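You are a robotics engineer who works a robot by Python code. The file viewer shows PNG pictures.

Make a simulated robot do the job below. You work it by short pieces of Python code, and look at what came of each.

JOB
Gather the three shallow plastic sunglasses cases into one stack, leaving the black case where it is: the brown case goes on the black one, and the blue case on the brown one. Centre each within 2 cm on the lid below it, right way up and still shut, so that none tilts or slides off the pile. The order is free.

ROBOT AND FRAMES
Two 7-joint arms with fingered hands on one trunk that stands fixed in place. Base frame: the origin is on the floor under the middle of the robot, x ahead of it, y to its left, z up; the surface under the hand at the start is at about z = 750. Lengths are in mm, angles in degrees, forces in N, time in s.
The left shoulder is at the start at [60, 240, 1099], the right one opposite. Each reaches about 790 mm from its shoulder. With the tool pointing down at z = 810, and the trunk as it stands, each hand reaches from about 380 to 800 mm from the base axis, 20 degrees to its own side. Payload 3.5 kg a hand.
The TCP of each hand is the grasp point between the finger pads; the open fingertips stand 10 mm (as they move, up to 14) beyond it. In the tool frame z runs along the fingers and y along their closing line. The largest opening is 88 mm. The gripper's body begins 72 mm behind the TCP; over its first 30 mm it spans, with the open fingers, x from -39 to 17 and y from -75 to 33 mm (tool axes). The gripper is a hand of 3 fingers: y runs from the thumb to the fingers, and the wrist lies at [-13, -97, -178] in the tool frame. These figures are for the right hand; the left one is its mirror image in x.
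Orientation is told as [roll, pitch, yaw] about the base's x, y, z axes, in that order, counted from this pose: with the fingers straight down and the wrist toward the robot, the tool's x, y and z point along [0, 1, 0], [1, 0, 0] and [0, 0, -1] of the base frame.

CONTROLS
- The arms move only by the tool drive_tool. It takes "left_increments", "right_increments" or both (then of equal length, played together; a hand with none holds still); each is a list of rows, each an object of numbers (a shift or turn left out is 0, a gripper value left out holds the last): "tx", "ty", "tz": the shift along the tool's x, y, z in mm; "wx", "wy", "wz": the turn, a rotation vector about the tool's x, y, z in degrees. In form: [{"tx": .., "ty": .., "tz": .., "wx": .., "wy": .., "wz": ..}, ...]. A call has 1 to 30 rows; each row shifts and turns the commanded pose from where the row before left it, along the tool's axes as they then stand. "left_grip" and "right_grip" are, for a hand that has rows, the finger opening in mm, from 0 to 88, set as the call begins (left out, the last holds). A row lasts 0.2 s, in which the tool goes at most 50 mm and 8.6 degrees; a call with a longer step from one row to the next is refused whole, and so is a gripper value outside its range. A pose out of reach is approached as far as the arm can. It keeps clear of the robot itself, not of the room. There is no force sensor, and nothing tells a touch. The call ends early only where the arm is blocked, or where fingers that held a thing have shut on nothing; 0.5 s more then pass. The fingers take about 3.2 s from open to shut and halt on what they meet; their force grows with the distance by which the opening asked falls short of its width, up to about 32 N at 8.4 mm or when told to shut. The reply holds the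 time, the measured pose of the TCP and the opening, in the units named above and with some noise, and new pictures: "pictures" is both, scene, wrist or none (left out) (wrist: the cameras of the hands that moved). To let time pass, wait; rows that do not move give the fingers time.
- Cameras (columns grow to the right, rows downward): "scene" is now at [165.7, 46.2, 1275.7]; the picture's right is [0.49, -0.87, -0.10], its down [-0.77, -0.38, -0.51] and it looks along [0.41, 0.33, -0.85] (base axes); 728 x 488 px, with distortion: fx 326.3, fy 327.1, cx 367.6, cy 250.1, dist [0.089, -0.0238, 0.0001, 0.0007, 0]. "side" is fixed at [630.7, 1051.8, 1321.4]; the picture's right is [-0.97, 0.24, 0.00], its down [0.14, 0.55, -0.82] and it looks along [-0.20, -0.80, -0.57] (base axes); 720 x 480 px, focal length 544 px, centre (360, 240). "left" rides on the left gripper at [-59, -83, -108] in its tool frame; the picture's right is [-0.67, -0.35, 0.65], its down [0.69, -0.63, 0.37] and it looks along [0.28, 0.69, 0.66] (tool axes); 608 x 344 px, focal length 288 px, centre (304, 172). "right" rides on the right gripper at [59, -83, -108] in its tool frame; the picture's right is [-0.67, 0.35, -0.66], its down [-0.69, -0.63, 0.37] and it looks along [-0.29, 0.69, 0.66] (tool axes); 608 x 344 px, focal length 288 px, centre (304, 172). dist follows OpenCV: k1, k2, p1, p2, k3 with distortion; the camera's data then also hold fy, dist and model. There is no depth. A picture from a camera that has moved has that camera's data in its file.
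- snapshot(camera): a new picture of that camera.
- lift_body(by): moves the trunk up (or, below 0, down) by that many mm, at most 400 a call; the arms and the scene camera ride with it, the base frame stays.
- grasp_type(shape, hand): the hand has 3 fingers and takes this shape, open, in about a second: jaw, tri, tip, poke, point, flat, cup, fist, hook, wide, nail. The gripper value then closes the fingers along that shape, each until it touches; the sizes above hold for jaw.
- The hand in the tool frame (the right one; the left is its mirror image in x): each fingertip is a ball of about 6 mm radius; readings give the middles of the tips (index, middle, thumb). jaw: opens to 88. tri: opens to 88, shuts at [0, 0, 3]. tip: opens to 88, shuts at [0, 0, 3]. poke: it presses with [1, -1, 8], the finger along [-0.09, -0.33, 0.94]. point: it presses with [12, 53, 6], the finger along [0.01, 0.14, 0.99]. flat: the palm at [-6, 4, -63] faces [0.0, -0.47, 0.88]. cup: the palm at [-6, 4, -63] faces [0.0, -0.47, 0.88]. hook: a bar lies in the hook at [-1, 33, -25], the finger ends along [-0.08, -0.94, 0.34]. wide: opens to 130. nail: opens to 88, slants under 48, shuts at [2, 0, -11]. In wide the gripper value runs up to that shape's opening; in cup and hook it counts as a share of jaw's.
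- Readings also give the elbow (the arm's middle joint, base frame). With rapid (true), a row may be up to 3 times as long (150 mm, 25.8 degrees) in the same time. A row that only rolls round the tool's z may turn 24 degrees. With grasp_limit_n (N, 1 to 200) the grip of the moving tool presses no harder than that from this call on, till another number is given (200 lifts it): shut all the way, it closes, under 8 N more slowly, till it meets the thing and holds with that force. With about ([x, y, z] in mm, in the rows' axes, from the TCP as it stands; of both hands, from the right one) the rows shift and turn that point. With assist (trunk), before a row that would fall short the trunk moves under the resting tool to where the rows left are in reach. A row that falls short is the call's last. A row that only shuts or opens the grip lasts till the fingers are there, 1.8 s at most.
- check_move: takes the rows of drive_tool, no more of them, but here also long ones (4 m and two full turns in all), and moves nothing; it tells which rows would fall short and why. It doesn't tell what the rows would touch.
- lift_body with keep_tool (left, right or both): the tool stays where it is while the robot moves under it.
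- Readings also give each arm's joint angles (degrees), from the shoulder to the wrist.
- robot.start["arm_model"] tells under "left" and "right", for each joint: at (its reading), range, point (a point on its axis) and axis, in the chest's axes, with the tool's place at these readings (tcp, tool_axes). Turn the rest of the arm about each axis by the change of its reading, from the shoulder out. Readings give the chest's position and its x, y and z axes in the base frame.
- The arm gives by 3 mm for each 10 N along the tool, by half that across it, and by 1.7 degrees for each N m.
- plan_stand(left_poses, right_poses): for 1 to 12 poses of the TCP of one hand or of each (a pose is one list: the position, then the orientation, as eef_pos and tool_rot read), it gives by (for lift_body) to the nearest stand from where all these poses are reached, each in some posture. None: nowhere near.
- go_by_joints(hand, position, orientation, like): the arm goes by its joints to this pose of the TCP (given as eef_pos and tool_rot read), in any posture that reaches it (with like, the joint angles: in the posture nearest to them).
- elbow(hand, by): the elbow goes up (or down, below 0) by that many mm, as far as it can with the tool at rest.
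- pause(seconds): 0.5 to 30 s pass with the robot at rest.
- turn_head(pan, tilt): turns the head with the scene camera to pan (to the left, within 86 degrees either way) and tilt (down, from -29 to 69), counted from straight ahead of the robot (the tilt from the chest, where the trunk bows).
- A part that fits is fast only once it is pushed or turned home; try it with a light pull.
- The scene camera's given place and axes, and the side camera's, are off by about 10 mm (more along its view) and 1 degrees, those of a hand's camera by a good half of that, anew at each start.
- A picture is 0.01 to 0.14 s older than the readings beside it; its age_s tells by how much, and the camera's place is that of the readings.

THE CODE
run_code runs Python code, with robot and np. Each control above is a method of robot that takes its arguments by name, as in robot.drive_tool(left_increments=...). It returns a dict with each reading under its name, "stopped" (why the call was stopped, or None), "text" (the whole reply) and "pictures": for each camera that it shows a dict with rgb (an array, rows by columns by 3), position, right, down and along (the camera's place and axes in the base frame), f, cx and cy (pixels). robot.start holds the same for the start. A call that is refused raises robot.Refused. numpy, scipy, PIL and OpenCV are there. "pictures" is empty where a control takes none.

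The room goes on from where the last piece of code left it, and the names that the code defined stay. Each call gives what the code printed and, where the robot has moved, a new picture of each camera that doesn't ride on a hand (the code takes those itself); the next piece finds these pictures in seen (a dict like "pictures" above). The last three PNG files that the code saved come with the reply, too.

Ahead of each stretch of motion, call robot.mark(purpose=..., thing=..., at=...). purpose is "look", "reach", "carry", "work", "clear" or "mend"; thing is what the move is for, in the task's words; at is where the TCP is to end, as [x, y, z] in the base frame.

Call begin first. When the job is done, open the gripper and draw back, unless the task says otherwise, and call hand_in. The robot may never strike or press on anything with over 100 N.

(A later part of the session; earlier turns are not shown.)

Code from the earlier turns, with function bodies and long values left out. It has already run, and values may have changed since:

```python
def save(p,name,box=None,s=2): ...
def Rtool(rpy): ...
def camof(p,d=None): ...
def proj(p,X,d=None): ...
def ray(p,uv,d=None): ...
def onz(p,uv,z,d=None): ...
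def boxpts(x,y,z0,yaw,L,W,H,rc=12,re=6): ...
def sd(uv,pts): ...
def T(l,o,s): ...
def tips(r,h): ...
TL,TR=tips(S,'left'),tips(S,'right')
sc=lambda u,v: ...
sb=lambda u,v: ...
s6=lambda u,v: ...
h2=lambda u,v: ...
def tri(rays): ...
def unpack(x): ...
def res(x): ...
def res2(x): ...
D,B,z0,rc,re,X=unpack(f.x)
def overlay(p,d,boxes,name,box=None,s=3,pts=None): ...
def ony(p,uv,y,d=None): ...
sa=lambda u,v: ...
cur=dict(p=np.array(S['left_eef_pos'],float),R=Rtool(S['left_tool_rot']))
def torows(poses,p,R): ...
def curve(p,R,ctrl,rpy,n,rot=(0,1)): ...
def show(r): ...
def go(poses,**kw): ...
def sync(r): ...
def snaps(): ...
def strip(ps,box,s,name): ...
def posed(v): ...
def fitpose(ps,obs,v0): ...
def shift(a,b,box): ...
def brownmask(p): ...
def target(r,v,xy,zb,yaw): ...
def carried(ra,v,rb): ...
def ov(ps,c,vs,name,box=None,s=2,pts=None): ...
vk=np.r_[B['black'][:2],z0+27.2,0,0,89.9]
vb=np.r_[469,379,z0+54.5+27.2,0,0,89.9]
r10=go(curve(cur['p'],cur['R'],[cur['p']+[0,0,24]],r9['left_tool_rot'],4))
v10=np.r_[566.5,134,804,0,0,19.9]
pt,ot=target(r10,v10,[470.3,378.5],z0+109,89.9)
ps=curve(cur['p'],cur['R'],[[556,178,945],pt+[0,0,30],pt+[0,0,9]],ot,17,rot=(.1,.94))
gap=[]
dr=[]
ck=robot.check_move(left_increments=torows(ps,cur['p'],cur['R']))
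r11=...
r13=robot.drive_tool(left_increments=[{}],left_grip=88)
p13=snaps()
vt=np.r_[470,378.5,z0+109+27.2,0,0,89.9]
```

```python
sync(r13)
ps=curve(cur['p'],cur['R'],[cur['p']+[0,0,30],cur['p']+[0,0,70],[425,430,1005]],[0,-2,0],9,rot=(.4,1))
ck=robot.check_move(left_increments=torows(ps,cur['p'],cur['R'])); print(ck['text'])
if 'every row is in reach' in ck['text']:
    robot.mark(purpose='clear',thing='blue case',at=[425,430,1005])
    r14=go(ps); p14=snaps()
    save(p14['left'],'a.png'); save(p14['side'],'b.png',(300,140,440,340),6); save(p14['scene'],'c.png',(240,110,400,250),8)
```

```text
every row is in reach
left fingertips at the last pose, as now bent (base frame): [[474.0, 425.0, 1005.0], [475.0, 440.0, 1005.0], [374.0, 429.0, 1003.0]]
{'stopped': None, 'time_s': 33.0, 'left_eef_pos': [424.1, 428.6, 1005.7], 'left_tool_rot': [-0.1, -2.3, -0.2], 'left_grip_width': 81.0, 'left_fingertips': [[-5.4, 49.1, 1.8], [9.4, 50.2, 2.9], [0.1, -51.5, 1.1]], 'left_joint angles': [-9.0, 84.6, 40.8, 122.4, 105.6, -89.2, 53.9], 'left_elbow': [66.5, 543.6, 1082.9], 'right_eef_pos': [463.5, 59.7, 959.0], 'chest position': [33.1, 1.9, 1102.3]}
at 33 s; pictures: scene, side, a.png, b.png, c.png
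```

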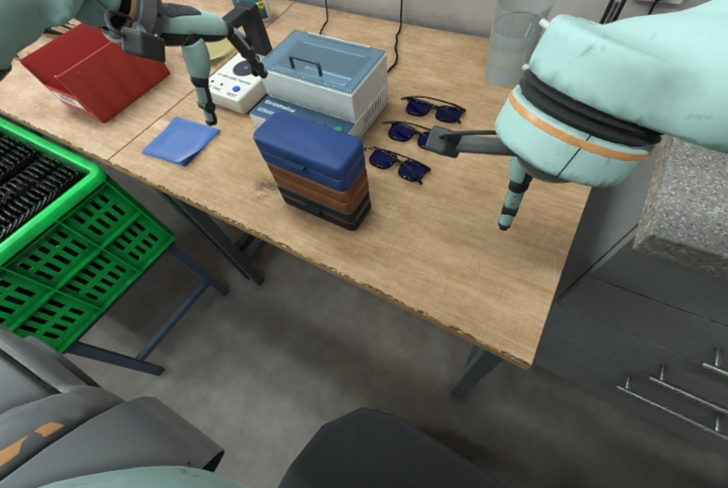

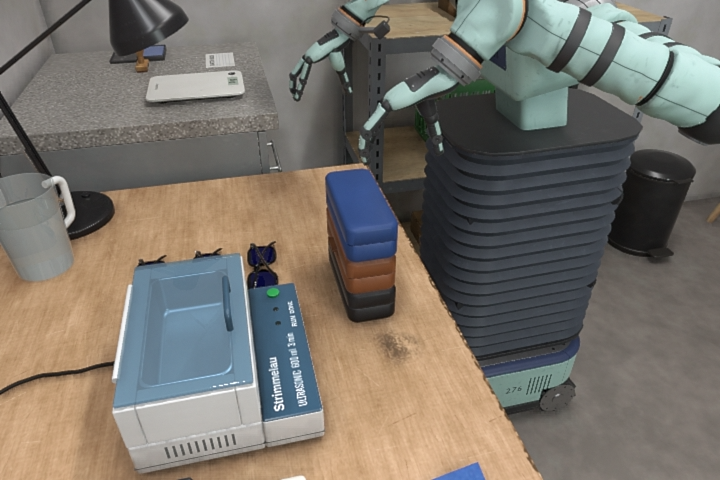

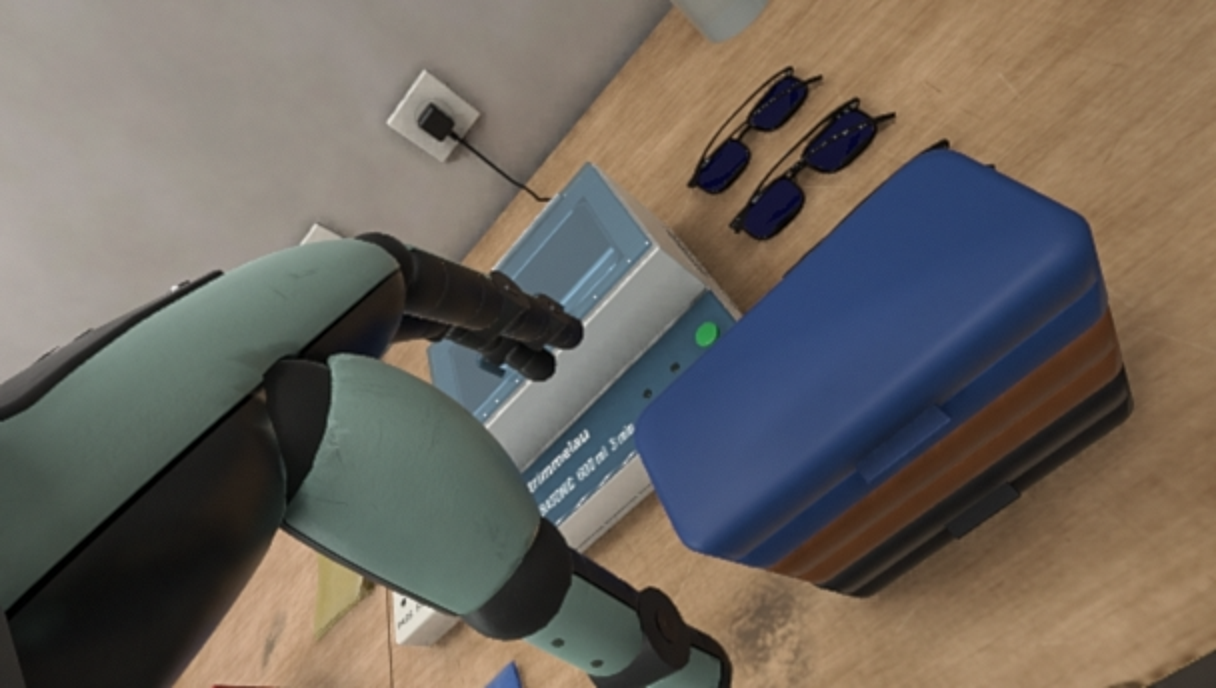

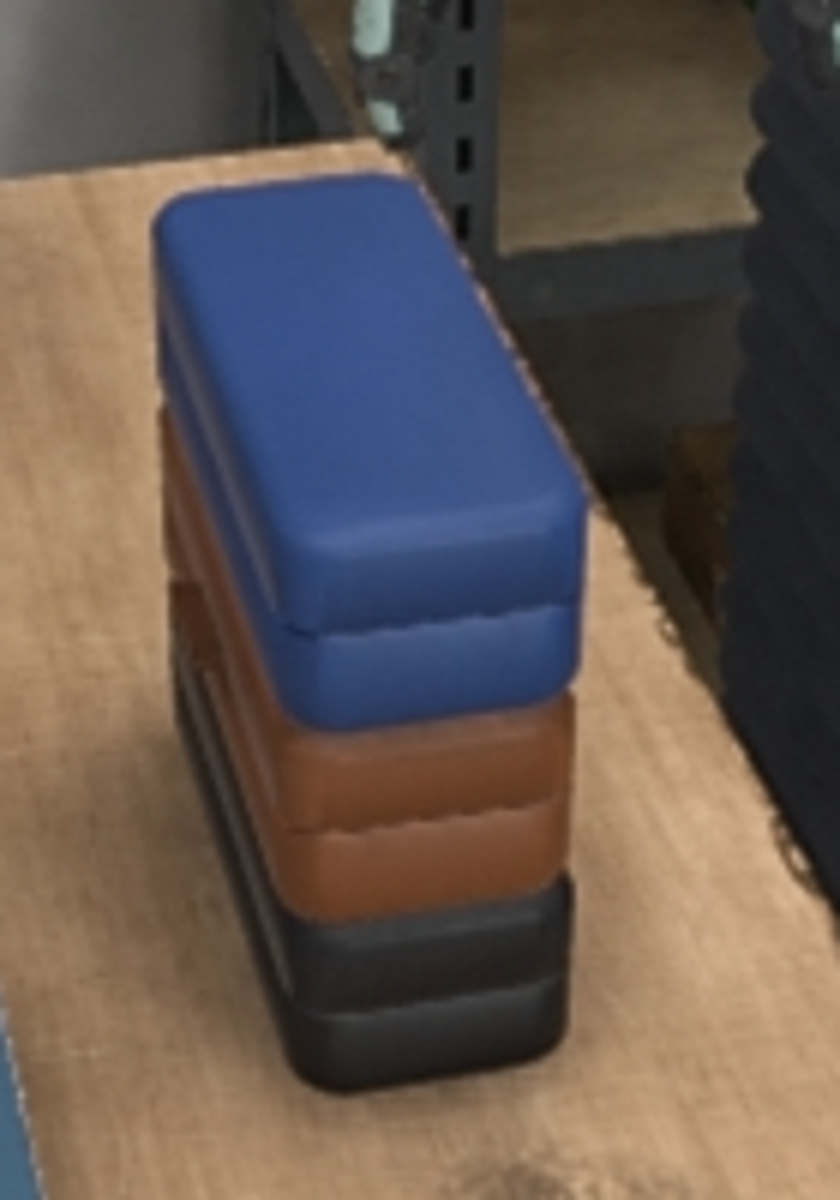

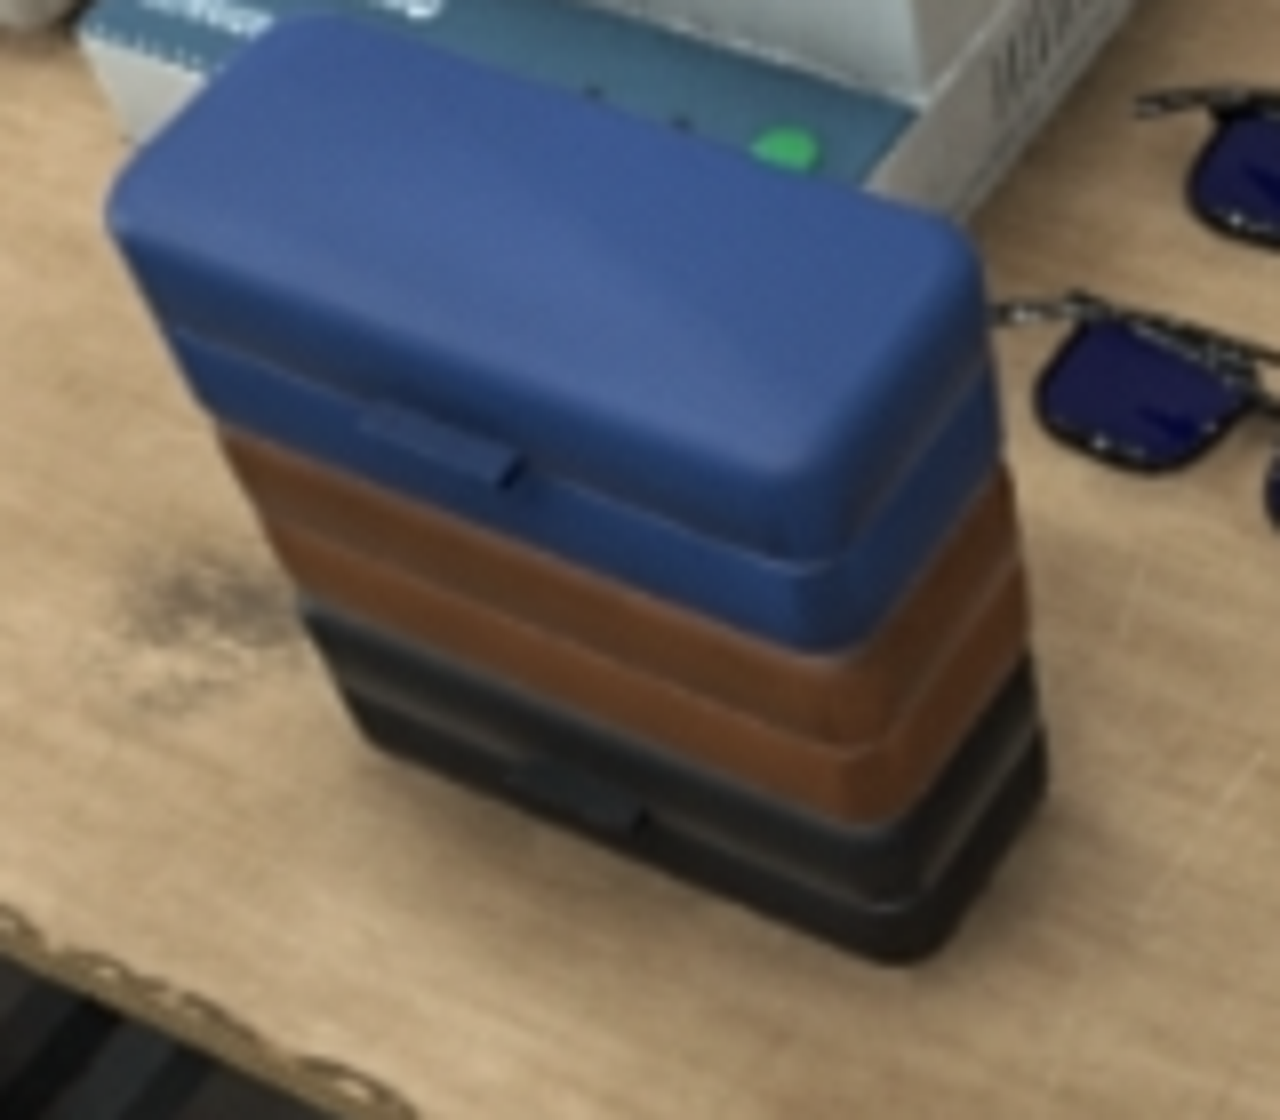

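```python
fin={'blue':{'side':T([(153,230),(175,197),(280,183),(400,176),(500,340),(586,495),(582,600),(575,680),(440,715),(320,730),(285,705),(160,380)],(300,140),6),
 'scene':T([(108,205),(135,155),(275,28),(330,16),(620,110),(950,218),(982,270),(1000,440),(870,630),(815,650),(500,532),(215,415)],(240,110),8)},
'brown':{'side':T([(161,415),(165,560),(285,905),(330,922),(450,908),(565,872),(575,710),(572,800)],(300,140),6),
 'scene':T([(222,445),(295,585),(570,715),(850,827),(905,810),(1027,645),(1020,560),(1010,480)],(240,110),8)},
'black':{'side':T([(169,600),(175,715),(240,910),(295,1070),(345,1093),(450,1078),(560,1050),(574,900)],(300,140),6),
 'scene':T([(303,615),(368,740),(700,890),(890,967),(935,945),(1048,785),(1035,670)],(240,110),8)}}
for o,v in zip(['black','brown','blue'],[vk,vb,vt]): print(o,*fitpose(p14,fin[o],v))
```

```text
black [469.1 379.3 780.5   1.1  -0.3  90.2] 0.23356335231445927
brown [470.2 378.7 835.2  -0.1  -0.3  89.7] 0.2417470093035649
blue [469.9 378.7 893.9   1.2   0.1  90.1] 0.2852905491265098
at 33 s; pictures: none, as the robot has not moved
```

Request:
hand_in()

```text
Handed in.
```

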